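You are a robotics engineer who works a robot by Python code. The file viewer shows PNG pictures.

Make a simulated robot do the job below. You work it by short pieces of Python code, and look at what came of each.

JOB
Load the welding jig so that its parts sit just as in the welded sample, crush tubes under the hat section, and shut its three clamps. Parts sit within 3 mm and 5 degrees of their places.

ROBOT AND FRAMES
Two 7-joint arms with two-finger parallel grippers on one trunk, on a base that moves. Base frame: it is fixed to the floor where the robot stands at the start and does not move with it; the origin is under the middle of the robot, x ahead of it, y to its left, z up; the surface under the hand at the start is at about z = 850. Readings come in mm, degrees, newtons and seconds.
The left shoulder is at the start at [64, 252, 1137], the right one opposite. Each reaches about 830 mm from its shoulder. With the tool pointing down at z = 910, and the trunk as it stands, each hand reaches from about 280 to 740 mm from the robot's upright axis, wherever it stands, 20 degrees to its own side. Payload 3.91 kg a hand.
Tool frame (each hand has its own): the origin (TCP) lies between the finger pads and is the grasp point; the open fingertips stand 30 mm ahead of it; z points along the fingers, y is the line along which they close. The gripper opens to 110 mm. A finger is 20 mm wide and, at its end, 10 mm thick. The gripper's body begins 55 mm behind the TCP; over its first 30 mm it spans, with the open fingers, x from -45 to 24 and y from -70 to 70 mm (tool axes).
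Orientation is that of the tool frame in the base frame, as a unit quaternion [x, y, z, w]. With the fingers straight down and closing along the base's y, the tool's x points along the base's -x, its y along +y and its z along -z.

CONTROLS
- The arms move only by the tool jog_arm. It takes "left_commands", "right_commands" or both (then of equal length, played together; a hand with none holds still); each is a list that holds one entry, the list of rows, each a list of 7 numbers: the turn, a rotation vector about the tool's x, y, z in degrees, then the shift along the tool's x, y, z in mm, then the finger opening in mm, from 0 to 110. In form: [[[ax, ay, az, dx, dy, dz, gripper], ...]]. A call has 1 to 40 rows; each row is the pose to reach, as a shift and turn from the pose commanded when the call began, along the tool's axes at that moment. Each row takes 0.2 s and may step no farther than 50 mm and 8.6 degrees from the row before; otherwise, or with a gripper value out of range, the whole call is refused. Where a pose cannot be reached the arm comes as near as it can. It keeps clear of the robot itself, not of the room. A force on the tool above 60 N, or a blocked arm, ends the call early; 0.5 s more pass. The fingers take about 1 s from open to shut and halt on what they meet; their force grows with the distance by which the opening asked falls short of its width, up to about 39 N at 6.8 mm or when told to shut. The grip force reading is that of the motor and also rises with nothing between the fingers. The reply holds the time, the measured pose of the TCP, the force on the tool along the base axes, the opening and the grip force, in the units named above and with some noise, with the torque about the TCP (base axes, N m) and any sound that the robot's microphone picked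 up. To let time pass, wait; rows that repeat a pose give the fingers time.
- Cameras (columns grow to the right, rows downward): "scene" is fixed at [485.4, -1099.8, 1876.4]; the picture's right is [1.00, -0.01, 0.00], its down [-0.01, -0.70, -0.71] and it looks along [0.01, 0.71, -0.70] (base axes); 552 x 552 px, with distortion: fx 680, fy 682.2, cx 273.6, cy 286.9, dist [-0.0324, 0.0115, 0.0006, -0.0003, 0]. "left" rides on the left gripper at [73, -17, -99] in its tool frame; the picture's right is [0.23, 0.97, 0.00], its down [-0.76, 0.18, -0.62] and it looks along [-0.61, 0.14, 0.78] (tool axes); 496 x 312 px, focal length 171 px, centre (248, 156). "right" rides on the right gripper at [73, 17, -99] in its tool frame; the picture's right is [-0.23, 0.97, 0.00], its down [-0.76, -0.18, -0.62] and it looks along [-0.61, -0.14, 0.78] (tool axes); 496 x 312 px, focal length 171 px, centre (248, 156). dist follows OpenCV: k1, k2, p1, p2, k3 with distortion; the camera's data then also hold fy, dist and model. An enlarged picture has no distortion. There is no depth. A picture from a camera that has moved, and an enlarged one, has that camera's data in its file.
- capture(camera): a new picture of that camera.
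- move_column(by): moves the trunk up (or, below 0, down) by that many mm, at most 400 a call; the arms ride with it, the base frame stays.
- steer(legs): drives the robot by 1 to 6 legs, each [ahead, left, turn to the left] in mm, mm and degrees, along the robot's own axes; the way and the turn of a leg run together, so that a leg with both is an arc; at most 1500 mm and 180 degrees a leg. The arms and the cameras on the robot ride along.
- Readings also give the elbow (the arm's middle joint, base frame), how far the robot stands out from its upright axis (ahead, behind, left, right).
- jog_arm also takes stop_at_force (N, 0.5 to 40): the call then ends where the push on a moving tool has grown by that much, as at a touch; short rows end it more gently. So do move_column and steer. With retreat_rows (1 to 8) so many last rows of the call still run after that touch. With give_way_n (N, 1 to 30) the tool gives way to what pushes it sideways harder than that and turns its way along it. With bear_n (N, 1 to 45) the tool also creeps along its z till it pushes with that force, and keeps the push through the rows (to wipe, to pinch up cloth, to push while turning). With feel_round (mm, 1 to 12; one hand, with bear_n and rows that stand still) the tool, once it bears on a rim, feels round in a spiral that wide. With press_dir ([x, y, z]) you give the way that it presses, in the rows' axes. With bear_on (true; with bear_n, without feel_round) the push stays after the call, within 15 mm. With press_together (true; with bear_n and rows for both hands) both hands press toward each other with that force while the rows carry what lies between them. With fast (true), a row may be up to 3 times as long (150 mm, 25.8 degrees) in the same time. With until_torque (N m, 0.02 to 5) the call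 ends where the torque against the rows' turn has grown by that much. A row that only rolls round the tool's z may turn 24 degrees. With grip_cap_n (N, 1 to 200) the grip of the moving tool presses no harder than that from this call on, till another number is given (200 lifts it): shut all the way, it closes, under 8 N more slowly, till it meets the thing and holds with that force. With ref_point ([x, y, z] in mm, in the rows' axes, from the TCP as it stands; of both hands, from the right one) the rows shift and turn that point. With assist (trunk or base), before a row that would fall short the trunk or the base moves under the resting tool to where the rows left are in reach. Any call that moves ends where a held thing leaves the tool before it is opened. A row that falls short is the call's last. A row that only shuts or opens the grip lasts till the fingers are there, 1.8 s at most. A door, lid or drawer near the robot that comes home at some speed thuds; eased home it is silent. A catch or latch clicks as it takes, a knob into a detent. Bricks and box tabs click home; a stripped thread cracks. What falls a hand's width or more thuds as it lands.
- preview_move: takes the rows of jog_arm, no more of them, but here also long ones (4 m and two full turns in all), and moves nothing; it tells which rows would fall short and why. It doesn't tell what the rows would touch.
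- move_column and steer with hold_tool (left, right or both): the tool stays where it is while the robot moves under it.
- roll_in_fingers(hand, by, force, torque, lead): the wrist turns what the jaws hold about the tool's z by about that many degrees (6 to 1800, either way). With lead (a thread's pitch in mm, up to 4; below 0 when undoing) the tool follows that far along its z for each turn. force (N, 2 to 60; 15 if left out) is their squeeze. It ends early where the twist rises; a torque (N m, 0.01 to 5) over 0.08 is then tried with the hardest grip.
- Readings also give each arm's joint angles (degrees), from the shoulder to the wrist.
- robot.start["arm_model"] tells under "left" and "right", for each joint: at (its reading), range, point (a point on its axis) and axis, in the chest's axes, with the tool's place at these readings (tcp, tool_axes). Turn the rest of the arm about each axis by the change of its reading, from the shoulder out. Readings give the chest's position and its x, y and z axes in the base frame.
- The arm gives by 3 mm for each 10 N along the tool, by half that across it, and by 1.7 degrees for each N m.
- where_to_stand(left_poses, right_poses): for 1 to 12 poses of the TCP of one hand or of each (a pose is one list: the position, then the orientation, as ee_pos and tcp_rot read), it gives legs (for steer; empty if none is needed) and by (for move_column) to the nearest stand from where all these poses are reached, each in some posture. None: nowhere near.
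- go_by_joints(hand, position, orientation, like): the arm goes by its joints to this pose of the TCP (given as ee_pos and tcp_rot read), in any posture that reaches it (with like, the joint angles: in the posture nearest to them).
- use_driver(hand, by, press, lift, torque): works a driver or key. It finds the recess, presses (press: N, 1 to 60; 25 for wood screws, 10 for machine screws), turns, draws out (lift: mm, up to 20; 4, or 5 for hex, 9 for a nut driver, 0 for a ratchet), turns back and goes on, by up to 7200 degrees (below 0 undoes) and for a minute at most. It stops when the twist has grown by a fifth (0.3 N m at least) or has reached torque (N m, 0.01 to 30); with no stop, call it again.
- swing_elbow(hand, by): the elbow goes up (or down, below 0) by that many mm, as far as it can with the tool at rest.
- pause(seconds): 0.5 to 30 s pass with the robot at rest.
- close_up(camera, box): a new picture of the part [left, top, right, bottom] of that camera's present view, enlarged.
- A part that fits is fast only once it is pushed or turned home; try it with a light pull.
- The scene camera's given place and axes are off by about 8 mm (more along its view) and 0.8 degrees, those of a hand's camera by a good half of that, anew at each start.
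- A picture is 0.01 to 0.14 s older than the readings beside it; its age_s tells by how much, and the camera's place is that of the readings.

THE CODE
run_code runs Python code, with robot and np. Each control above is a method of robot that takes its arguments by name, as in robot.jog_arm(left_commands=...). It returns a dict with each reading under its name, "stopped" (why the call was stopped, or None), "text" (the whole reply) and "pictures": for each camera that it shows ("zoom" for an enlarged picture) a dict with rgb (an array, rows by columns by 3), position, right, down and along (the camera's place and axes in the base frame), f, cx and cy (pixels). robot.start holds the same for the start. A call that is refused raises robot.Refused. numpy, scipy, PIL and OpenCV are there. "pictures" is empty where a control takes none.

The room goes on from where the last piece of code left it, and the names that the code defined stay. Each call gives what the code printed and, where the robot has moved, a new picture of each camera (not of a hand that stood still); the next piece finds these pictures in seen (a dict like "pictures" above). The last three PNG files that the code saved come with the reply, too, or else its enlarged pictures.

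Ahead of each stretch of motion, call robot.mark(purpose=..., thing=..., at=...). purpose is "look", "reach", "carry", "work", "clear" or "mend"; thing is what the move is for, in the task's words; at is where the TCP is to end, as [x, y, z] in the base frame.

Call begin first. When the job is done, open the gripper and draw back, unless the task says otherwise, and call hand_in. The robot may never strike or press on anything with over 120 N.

Request:
begin()

```text
The code runs in /workdir/runs/start0.
time_s: 0.0
left_ee_pos: [483.2, -1.1, 1128.6]
left_tcp_rot: [-0.002, 1.0, 0.0, 0.0]
left_contact_force: [-0.2, -0.3, -0.3]
left_ft_torque: [-0.02, 0.03, 0.0]
left_opening: 109.8
left_finger_force: 0.0
left_joint angles: [124.8, 7.2, -68.4, 81.8, 95.2, -113.3, 77.3]
left_elbow: [391.5, 265.4, 1192.6]
right_ee_pos: [288.0, -322.6, 1233.5]
right_tcp_rot: [0.0, 1.0, 0.001, 0.0]
right_contact_force: [0.2, 0.0, -0.8]
right_ft_torque: [-0.01, -0.02, -0.01]
right_opening: 110.1
right_finger_force: 0.0
right_joint angles: [30.2, 121.9, 38.9, 120.3, -39.8, 103.4, -132.6]
right_elbow: [76.4, -523.5, 1333.0]
trunk travel left (down, up): [-400.0, 114.0]
robot x, y, heading: [-2.4, -1.4, -0.1]
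stands out: [529.0, 291.0, 338.0, 605.0]
chest position: [45.5, 0.3, 1146.5]
chest axes: [[0.8928, 0.0, -0.4504], [0.0, 1.0, 0.0], [0.4504, 0.0, 0.8928]]
at 0 s; pictures: scene, right, left
```

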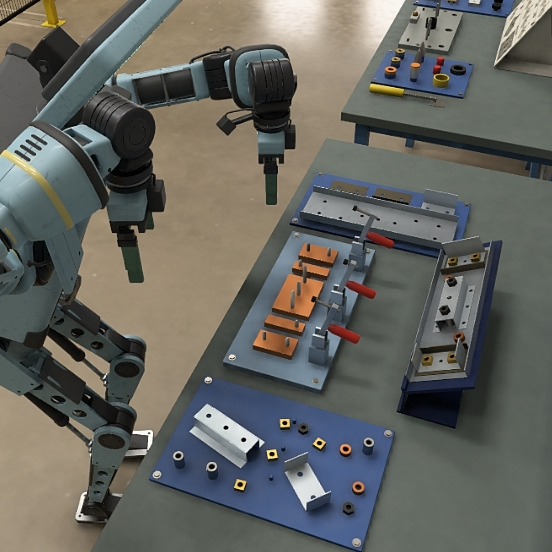

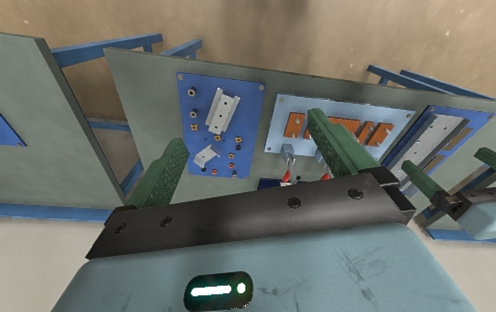

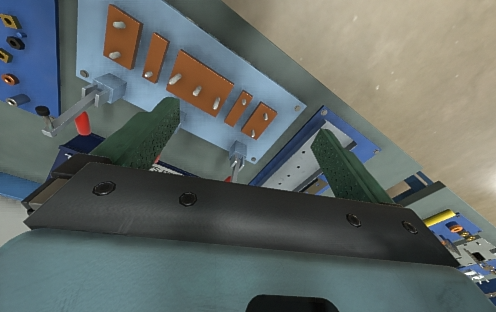

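```python
print(robot.start.keys())
for k,v in robot.start['pictures'].items():
    print(k,{a:(b if a!='rgb' else b.shape) for a,b in v.items()})
from PIL import Image
def save(p,name): Image.fromarray(p['rgb']).save(name)
def zoom(cam,box,name=None):
    r=robot.close_up(camera=cam,box=box)
    p=r['pictures']['zoom']
    if name: save(p,name)
    return p
zs=zoom('scene',[370,225,530,425],'a.png')
zj=zoom('scene',[215,205,405,395],'b.png')
zt=zoom('scene',[140,345,400,552],'c.png')
print({a:(b if a!='rgb' else b.shape) for a,b in zs.items()})
print(robot.start['arm_model'])
```

```text
dict_keys(['stopped', 'text', 'time_s', 'left_ee_pos', 'left_tcp_rot', 'left_contact_force', 'left_ft_torque', 'left_opening', 'left_finger_force', 'left_joint angles', 'left_elbow', 'right_ee_pos', 'right_tcp_rot', 'right_contact_force', 'right_ft_torque', 'right_opening', 'right_finger_force', 'right_joint angles', 'right_elbow', 'trunk travel left (down, up)', 'robot x, y, heading', 'stands out', 'chest position', 'chest axes', 'pictures', 'arm_model'])
scene {'position': array([  485.4, -1099.8,  1876.4]), 'right': array([ 0.9999, -0.0149,  0.    ]), 'down': array([-0.0105, -0.7009, -0.7132]), 'along': array([ 0.0106,  0.7131, -0.701 ]), 'f': 680.0, 'cx': 273.6, 'cy': 286.9, 'fy': 682.2, 'dist': array([-0.0324,  0.0115,  0.0006, -0.0003,  0.    ]), 'model': 'radial', 'age_s': 0.041, 'rgb': (552, 552, 3)}
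right {'position': array([ 213.9, -304.9, 1332.6]), 'right': array([ 2.281e-01,  9.736e-01, -8.000e-04]), 'down': array([ 0.7621, -0.1779,  0.6226]), 'along': array([ 0.606 , -0.1425, -0.7825]), 'f': 171.0, 'cx': 248.0, 'cy': 156.0, 'age_s': 0.033, 'rgb': (312, 496, 3)}
left {'position': array([ 409.5,  -18.8, 1229.5]), 'right': array([-2.285e-01,  9.735e-01, -4.000e-04]), 'down': array([0.7618, 0.1791, 0.6226]), 'along': array([ 0.6062,  0.1419, -0.7825]), 'f': 171.0, 'cx': 248.0, 'cy': 156.0, 'age_s': 0.038, 'rgb': (312, 496, 3)}
{'position': array([  485.4, -1099.8,  1876.4]), 'right': array([ 0.9999, -0.0149,  0.    ]), 'down': array([-0.0105, -0.7009, -0.7132]), 'along': array([ 0.0106,  0.7131, -0.701 ]), 'f': 1873.1, 'cx': -212.2, 'cy': 170.9, 'age_s': 0.041, 'rgb': (552, 552, 3)}
{'left': {'at': [124.78, 7.17, -68.42, 81.76, 95.16, -113.34, 77.26], 'range': [[-66.0, 170.0], [-23.0, 147.0], [-147.0, 147.0], [2.0, 144.0], [-164.0, 164.0], [-115.0, 115.0], [-172.0, 172.0]], 'point': [[20.0, 182.0, 0.0], [20.0, 252.0, 0.0], [101.4, 264.5, 56.5], [287.8, 265.9, 199.4], [312.8, 185.6, 258.4], [313.6, -1.4, 351.5], [338.3, -1.5, 302.4]], 'axis': [[0.0, -1.0, 0.0], [-0.5704, 0.0, 0.8214], [-0.8149, -0.1249, -0.5659], [0.5681, -0.365, -0.7376], [-0.0035, 0.8952, -0.4457], [-0.8707, -0.222, -0.4389], [-0.4502, 0.0002, 0.8929]], 'slides': [False, False, False, False, False, False, False], 'tcp': [399.1, -1.5, 181.9], 'tool_axes': [[-0.8929, -0.0014, -0.4502], [-0.0012, 1.0, -0.0008], [0.4502, -0.0002, -0.8929]]}, 'right': {'at': [30.2, 121.88, 38.89, 120.34, -39.79, 103.45, -132.61], 'range': [[-66.0, 170.0], [-23.0, 147.0], [-147.0, 147.0], [2.0, 144.0], [-164.0, 164.0], [-115.0, 115.0], [-172.0, 172.0]], 'point': [[20.0, -182.0, 0.0], [20.0, -252.0, 0.0], [-6.5, -336.8, 45.6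], [-56.3, -524.6, 177.5], [-9.5, -471.3, 251.9], [91.5, -321.9, 357.3], [116.3, -321.9, 308.2]], 'axis': [[0.0, -1.0, 0.0], [-0.8643, 0.0, -0.503], [-0.2657, -0.8491, 0.4565], [-0.8751, 0.4111, 0.2555], [0.4834, 0.7151, 0.5049], [-0.6564, 0.6777, -0.3314], [0.4508, 0.0002, -0.8926]], 'slides': [False, False, False, False, False, False, False], 'tcp': [177.1, -321.9, 187.7], 'tool_axes': [[-0.8926, 0.0009, -0.4508], [0.0007, 1.0, 0.0006], [0.4508, 0.0002, -0.8926]]}}
at 0 s; pictures: a.png, b.png, c.png
```

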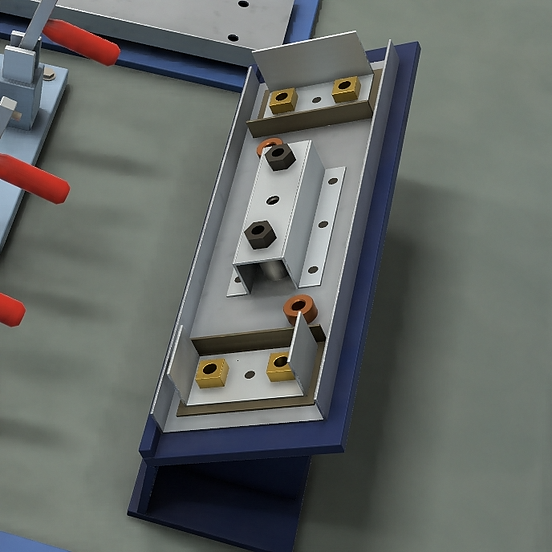

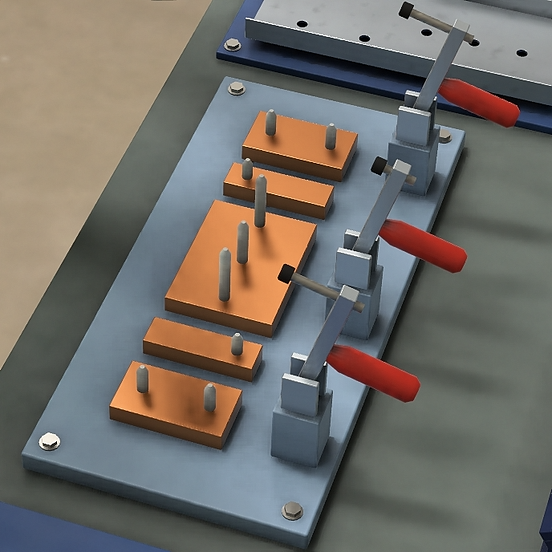

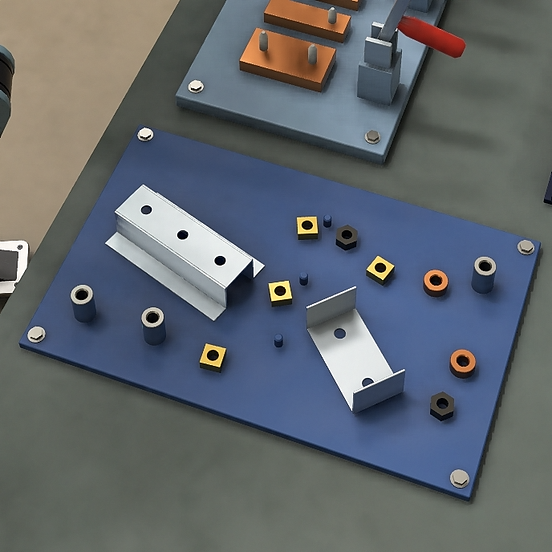

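```python
zf=zoom('scene',[285,125,480,320],'a.png')
zs1=zoom('scene',[420,228,512,320],'b.png')
zs2=zoom('scene',[400,300,492,392],'c.png')
```

```text
at 0 s; pictures: a.png, b.png, c.png
```

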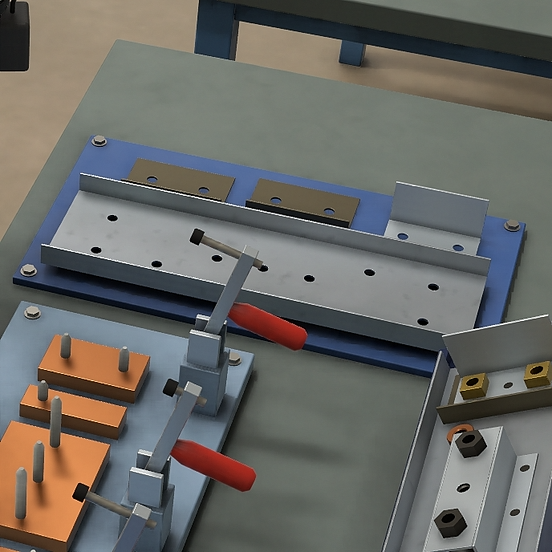

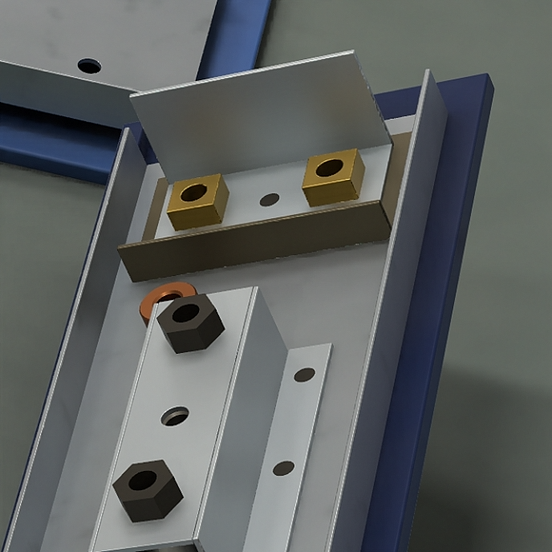

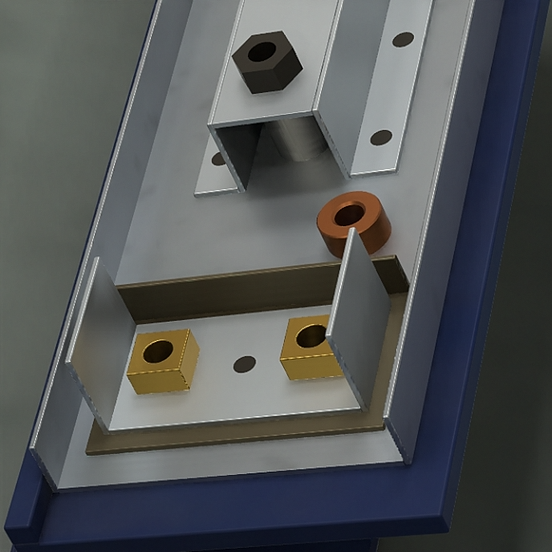

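```python
Z={}
Z['t1']=zoom('scene',[165,395,265,495],'a.png')
Z['t2']=zoom('scene',[255,405,347,497],'b.png')
Z['t3']=zoom('scene',[295,430,387,522],'c.png')
```

```text
at 0 s; pictures: a.png, b.png, c.png
```

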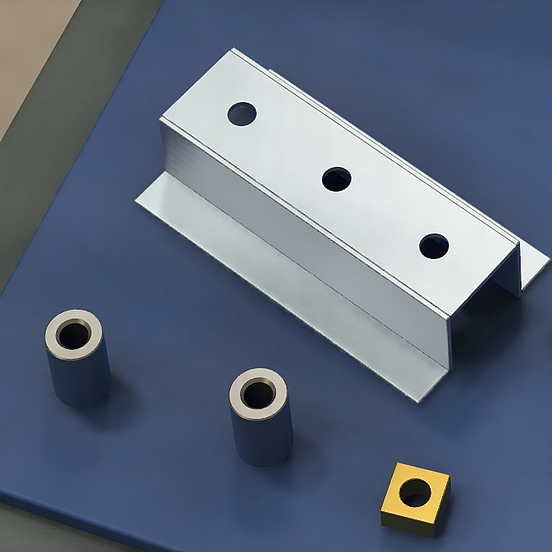

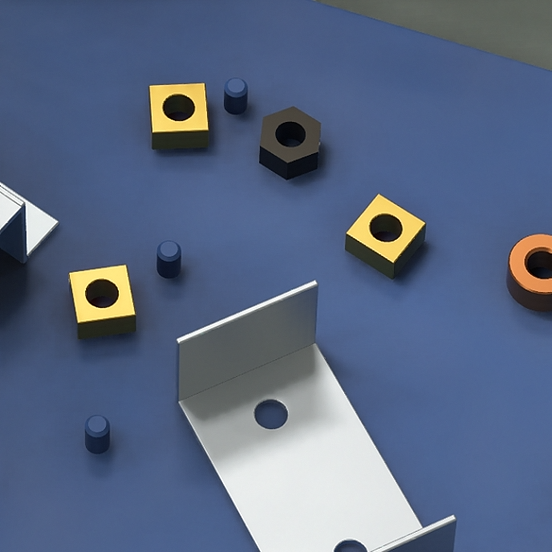

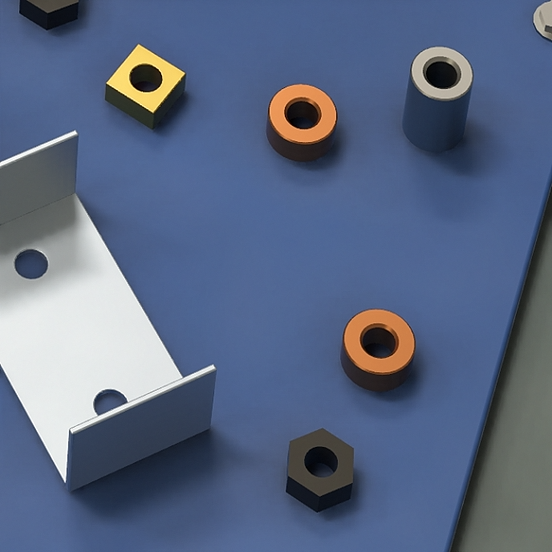

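```python
Z['j1']=zoom('scene',[245,285,337,377],'a.png')
Z['j2']=zoom('scene',[270,228,362,320],'b.png')
Z['j3']=zoom('scene',[295,280,387,372],'c.png')
```

```text
at 0 s; pictures: a.png, b.png, c.png
```

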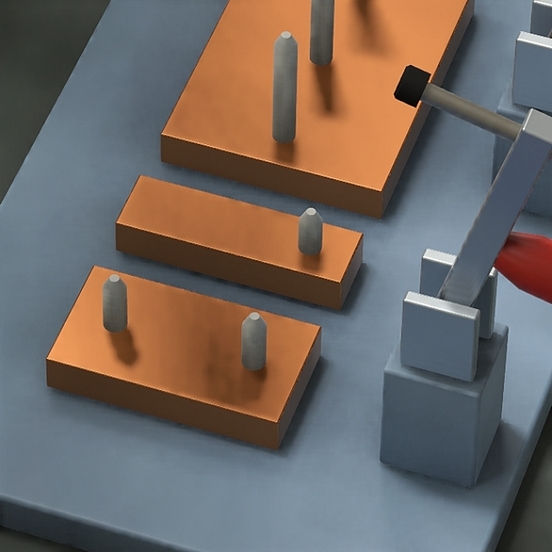

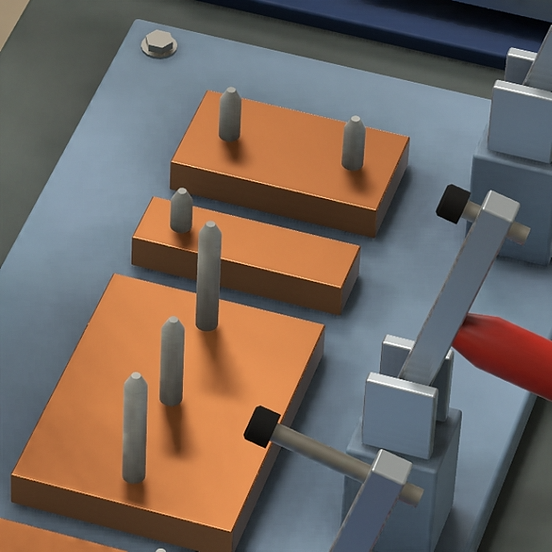

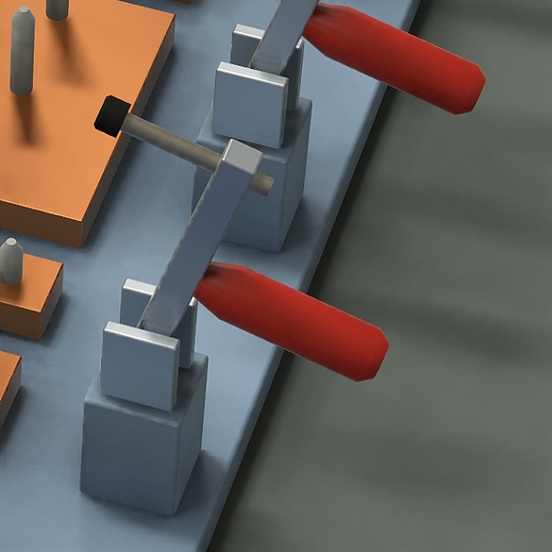

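```python
Z['f1']=zoom('scene',[288,160,380,252],'a.png')
Z['f2']=zoom('scene',[335,165,427,257],'b.png')
Z['f3']=zoom('scene',[385,170,477,262],'c.png')
```

```text
at 0 s; pictures: a.png, b.png, c.png
```

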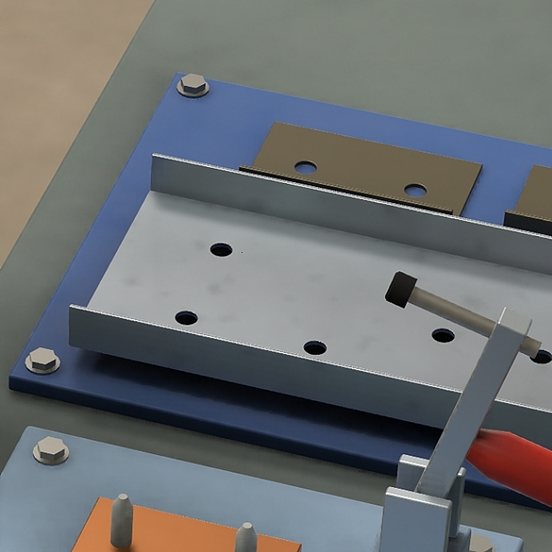

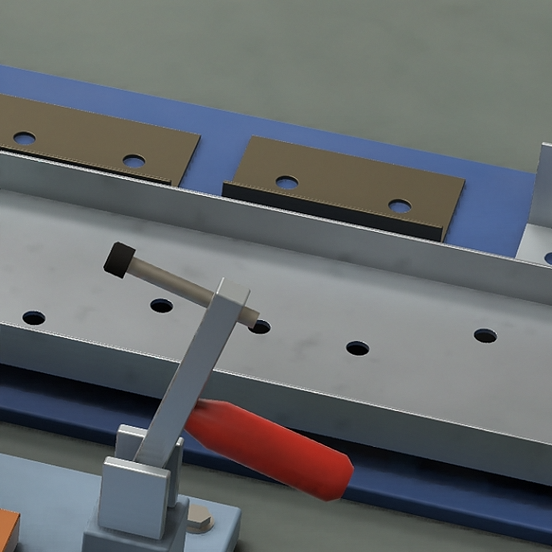

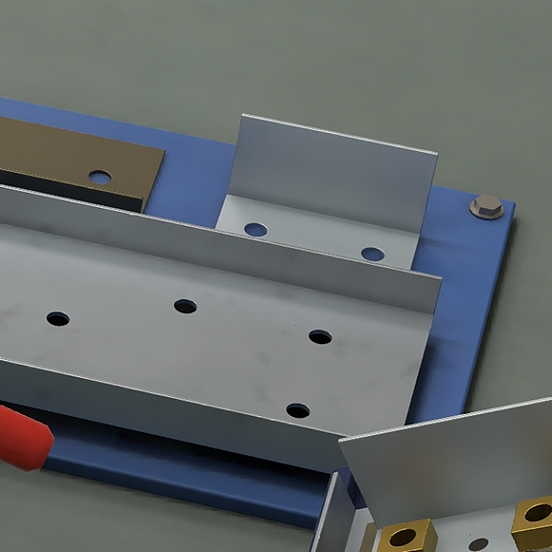

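```python
Z['L1']=zoom('left',[60,0,200,140],'a.png')
Z['L2']=zoom('left',[170,40,310,180],'b.png')
Z['R1']=zoom('right',[160,62,284,186],'c.png')
for k in ['L1','L2','R1']: print({a:(b if a!='rgb' else b.shape) for a,b in Z[k].items()})
```

```text
{'position': array([ 409.5,  -18.8, 1229.5]), 'right': array([-2.285e-01,  9.735e-01, -4.000e-04]), 'down': array([0.7618, 0.1791, 0.6226]), 'along': array([ 0.6062,  0.1419, -0.7825]), 'f': 381.2, 'cx': 511.0, 'cy': 347.7, 'age_s': 0.038, 'rgb': (312, 496, 3)}
{'position': array([ 409.5,  -18.8, 1229.5]), 'right': array([-2.285e-01,  9.735e-01, -4.000e-04]), 'down': array([0.7618, 0.1791, 0.6226]), 'along': array([ 0.6062,  0.1419, -0.7825]), 'f': 381.2, 'cx': 265.8, 'cy': 258.5, 'age_s': 0.038, 'rgb': (312, 496, 3)}
{'position': array([ 213.9, -304.9, 1332.6]), 'right': array([ 2.281e-01,  9.736e-01, -8.000e-04]), 'down': array([ 0.7621, -0.1779,  0.6226]), 'along': array([ 0.606 , -0.1425, -0.7825]), 'f': 430.3, 'cx': 313.4, 'cy': 236.5, 'age_s': 0.033, 'rgb': (312, 496, 3)}
at 0 s; pictures: a.png, b.png, c.png
```

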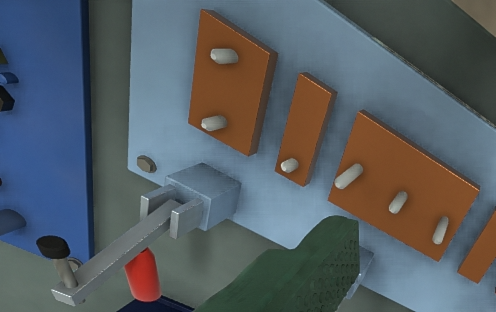

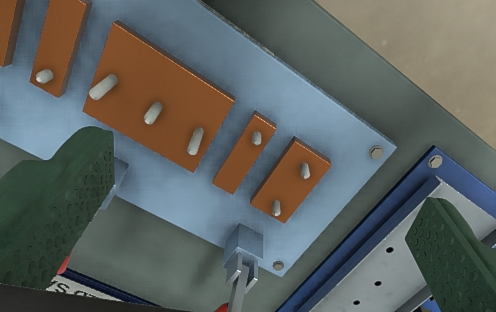

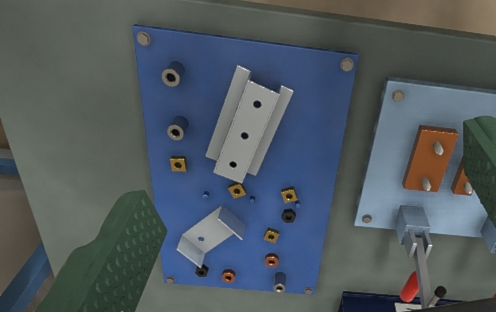

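```python
Z['R2']=zoom('right',[255,85,355,185],'a.png')
Z['R3']=zoom('right',[350,80,496,200],'b.png')
Z['L3']=zoom('left',[0,0,110,140],'c.png')
for k in ['R2','R3','L3']: print({a:(b if a!='rgb' else b.shape) for a,b in Z[k].items()})
```

```text
{'position': array([ 213.9, -304.9, 1332.6]), 'right': array([ 2.281e-01,  9.736e-01, -8.000e-04]), 'down': array([ 0.7621, -0.1779,  0.6226]), 'along': array([ 0.606 , -0.1425, -0.7825]), 'f': 533.6, 'cx': 70.2, 'cy': 221.5, 'age_s': 0.033, 'rgb': (312, 496, 3)}
{'position': array([ 213.9, -304.9, 1332.6]), 'right': array([ 2.281e-01,  9.736e-01, -8.000e-04]), 'down': array([ 0.7621, -0.1779,  0.6226]), 'along': array([ 0.606 , -0.1425, -0.7825]), 'f': 444.7, 'cx': -148.8, 'cy': 197.6, 'age_s': 0.033, 'rgb': (312, 496, 3)}
{'position': array([ 409.5,  -18.8, 1229.5]), 'right': array([-2.285e-01,  9.735e-01, -4.000e-04]), 'down': array([0.7618, 0.1791, 0.6226]), 'along': array([ 0.6062,  0.1419, -0.7825]), 'f': 381.2, 'cx': 552.7, 'cy': 347.7, 'age_s': 0.038, 'rgb': (312, 496, 3)}
at 0 s; pictures: a.png, b.png, c.png
```

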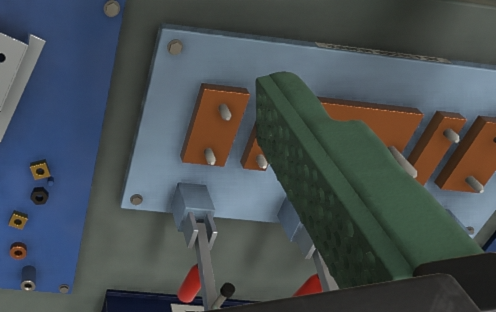

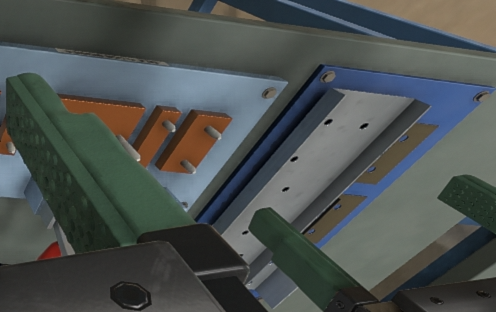

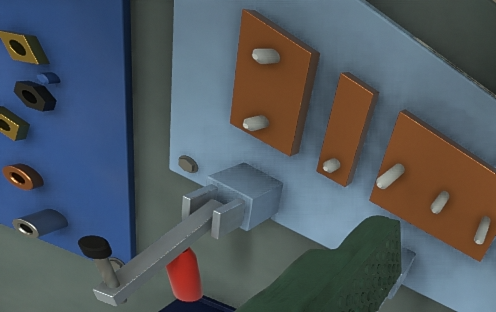

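```python
import cv2, pickle, time
from scipy.spatial.transform import Rotation as Rot
from scipy.optimize import least_squares
np.set_printoptions(precision=2,suppress=True,linewidth=160)
def camR(p):
    M=np.array([p['right'],p['down'],p['along']]).T
    u,s,vt=np.linalg.svd(M); return u@vt
def ray0(p,uv):
    d=np.array([(uv[0]-p['cx'])/p['f'],(uv[1]-p['cy'])/p.get('fy',p['f']),1.0])
    d=camR(p)@d; return np.array(p['position'],float),d/np.linalg.norm(d)
def tri_rays(rays):
    A=np.zeros((3,3));b=np.zeros(3)
    for o,d in rays:
        M=np.eye(3)-np.outer(d,d);A+=M;b+=M@o
    X=np.linalg.solve(A,b)
    return X,[np.linalg.norm(np.cross(X-o,d)) for o,d in rays]
def onz0(p,uv,z):
    o,d=ray0(p,uv); return o+d*(z-o[2])/d[2]
ob={'P1':[('j1',(113,278)),('L1',(213,55)),('R2',(228,116))],
'P2':[('j1',(254,316)),('L1',(204,125)),('R2',(212,162))],
'P3':[('j1',(310,211)),('L1',(285,168))],
'P4':[('j2',(135,376)),('L1',(339,184))],
'P5':[('j2',(173,320)),('L2',(148,120))],
'P6':[('j2',(210,225)),('L2',(192,151))],
'P7':[('j2',(182,191)),('L2',(257,141)),('R2',(456,139))],
'P8':[('j2',(231,90)),('L2',(307,175))],
'P9':[('j2',(355,119)),('L2',(277,213)),('R2',(481,189))],
'B1a':[('j1',(46,358)),('L1',(201,9)),('R2',(203,84))],
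'B1b':[('j1',(279,422)),('L1',(189,123)),('R2',(181,162))],
'B1c':[('j1',(321,326)),('L1',(250,156)),('R2',(224,167))],
'B1d':[('j1',(94,266)),('L1',(271,53)),('R2',(249,89))],
}
for k,v in ob.items():
    X,e=tri_rays([ray0(Z[n],uv) for n,uv in v]); print(k,X,np.round(e,1))
```

```text
P1 [ 470.62 -219.38  890.66] [8.9 7.9 3. ]
P2 [ 517.43 -236.86  890.49] [7.2 6.5 3. ]
P3 [ 539.11 -185.93  882.47] [6. 6.]
P4 [ 532.06 -131.78  910.54] [6.2 6.2]
P5 [547.31 -91.56 897.36] [5.8 5.8]
P6 [562.79 -50.59 903.91] [5. 5.]
P7 [556.02   5.72 869.15] [5.2 6.8 1.8]
P8 [578.19  65.34 865.92] [4.5 4.5]
P9 [625.68  43.53 871.05] [2.  3.  1.8]
B1a [ 447.47 -234.71  868.  ] [10.1  7.4  3.8]
B1b [ 525.2  -263.36  868.56] [7.1 6.2 2.3]
B1c [ 541.31 -220.75  866.44] [6.1 6.2 1.9]
B1d [ 463.28 -192.31  864.51] [9.9 7.7 3.1]
at 0 s; pictures: none, as the robot has not moved
```

```python
r=robot.capture(camera='left'); print(r.keys()); print(r['text'])
for i in range(3):
    r=robot.capture(camera='left'); p=r['pictures']['left']; print(p['position'],p['along'].tolist(),r.get('left_ee_pos'))
SZ={'scene':(552,552),'left':(496,312),'right':(496,312)}
def mosaic(cam,box=None,mag=6):
    W,H=SZ[cam]
    if box is None: box=[0,0,W,H]
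    box=[max(0,box[0]),max(0,box[1]),min(W,box[2]),min(H,box[3])]
    tw,th=W/mag,H/mag
    nx=max(1,int(np.ceil((box[2]-box[0]-tw)/(tw*0.9)))+1); ny=max(1,int(np.ceil((box[3]-box[1]-th)/(th*0.9)))+1)
    xs=np.linspace(box[0],box[2]-tw,nx) if nx>1 else [min(max(0,(box[0]+box[2]-tw)/2),W-tw)]
    ys=np.linspace(box[1],box[3]-th,ny) if ny>1 else [min(max(0,(box[1]+box[3]-th)/2),H-th)]
    tiles=[zoom(cam,[float(x),float(y),float(x+tw),float(y+th)]) for y in ys for x in xs]
    f=float(np.median([t['f'] for t in tiles]))
    x0=min(-t['cx']*f/t['f'] for t in tiles); x1=max((W-t['cx'])*f/t['f'] for t in tiles)
    y0=min(-t['cy']*f/t['f'] for t in tiles); y1=max((H-t['cy'])*f/t['f'] for t in tiles)
    w,h=int(round(x1-x0)),int(round(y1-y0))
    acc=np.zeros((h,w,3),np.float32); ws=np.zeros((h,w),np.float32)
    wy=np.minimum(np.arange(H)+1,H-np.arange(H)); wx=np.minimum(np.arange(W)+1,W-np.arange(W))
    wt=(np.minimum(wy[:,None],wx[None,:]).astype(np.float32))**2
    for t in tiles:
        s=f/t['f']; M=np.array([[s,0,-t['cx']*s-x0],[0,s,-t['cy']*s-y0]])
        a=cv2.warpAffine(t['rgb'].astype(np.float32),M,(w,h),flags=cv2.INTER_CUBIC,borderMode=cv2.BORDER_REPLICATE)
        b=cv2.warpAffine(wt,M,(w,h))
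        acc+=a*b[...,None]; ws+=b
    p={k:tiles[0][k] for k in ['position','right','down','along']}
    p.update(rgb=np.clip(acc/np.maximum(ws,1e-6)[...,None],0,255).astype(np.uint8),f=f,cx=-x0,cy=-y0,cam=cam)
    return p
t=time.time()
S0=mosaic('scene',[135,130,515,552],6); print(S0['rgb'].shape,time.time()-t)
save(S0,'S0.png')
```

```text
dict_keys(['stopped', 'text', 'taken', 'pictures'])
taken
[ 409.5  -18.8 1229.5] [0.6062, 0.1419, -0.7825] None
[ 409.5  -18.8 1229.5] [0.6062, 0.1419, -0.7825] None
[ 409.5  -18.8 1229.5] [0.6062, 0.1419, -0.7825] None
(2534, 2287, 3) 20.047637701034546
at 0 s; pictures: none, as the robot has not moved
```

```python
t=time.time()
L0=mosaic('left',[0,0,496,230],5); R0=mosaic('right',[80,50,496,230],6)
print(L0['rgb'].shape,R0['rgb'].shape,time.time()-t)
for p,h in((L0,'left'),(R0,'right')):
    p['ee']=np.array(robot.start[h+'_ee_pos']);p['q']=np.array(robot.start[h+'_tcp_rot'])
save(L0,'L0.png');save(R0,'R0.png')
pickle.dump((S0,L0,R0),open('m0.pkl','wb'))
print(robot.start['left_tcp_rot'],robot.start['left_ee_pos'])
```

```text
(1150, 2480, 3) (1080, 2495, 3) 18.54396390914917
[-0.002, 1.0, 0.0, 0.0] [483.2, -1.1, 1128.6]
at 0 s; pictures: none, as the robot has not moved
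```

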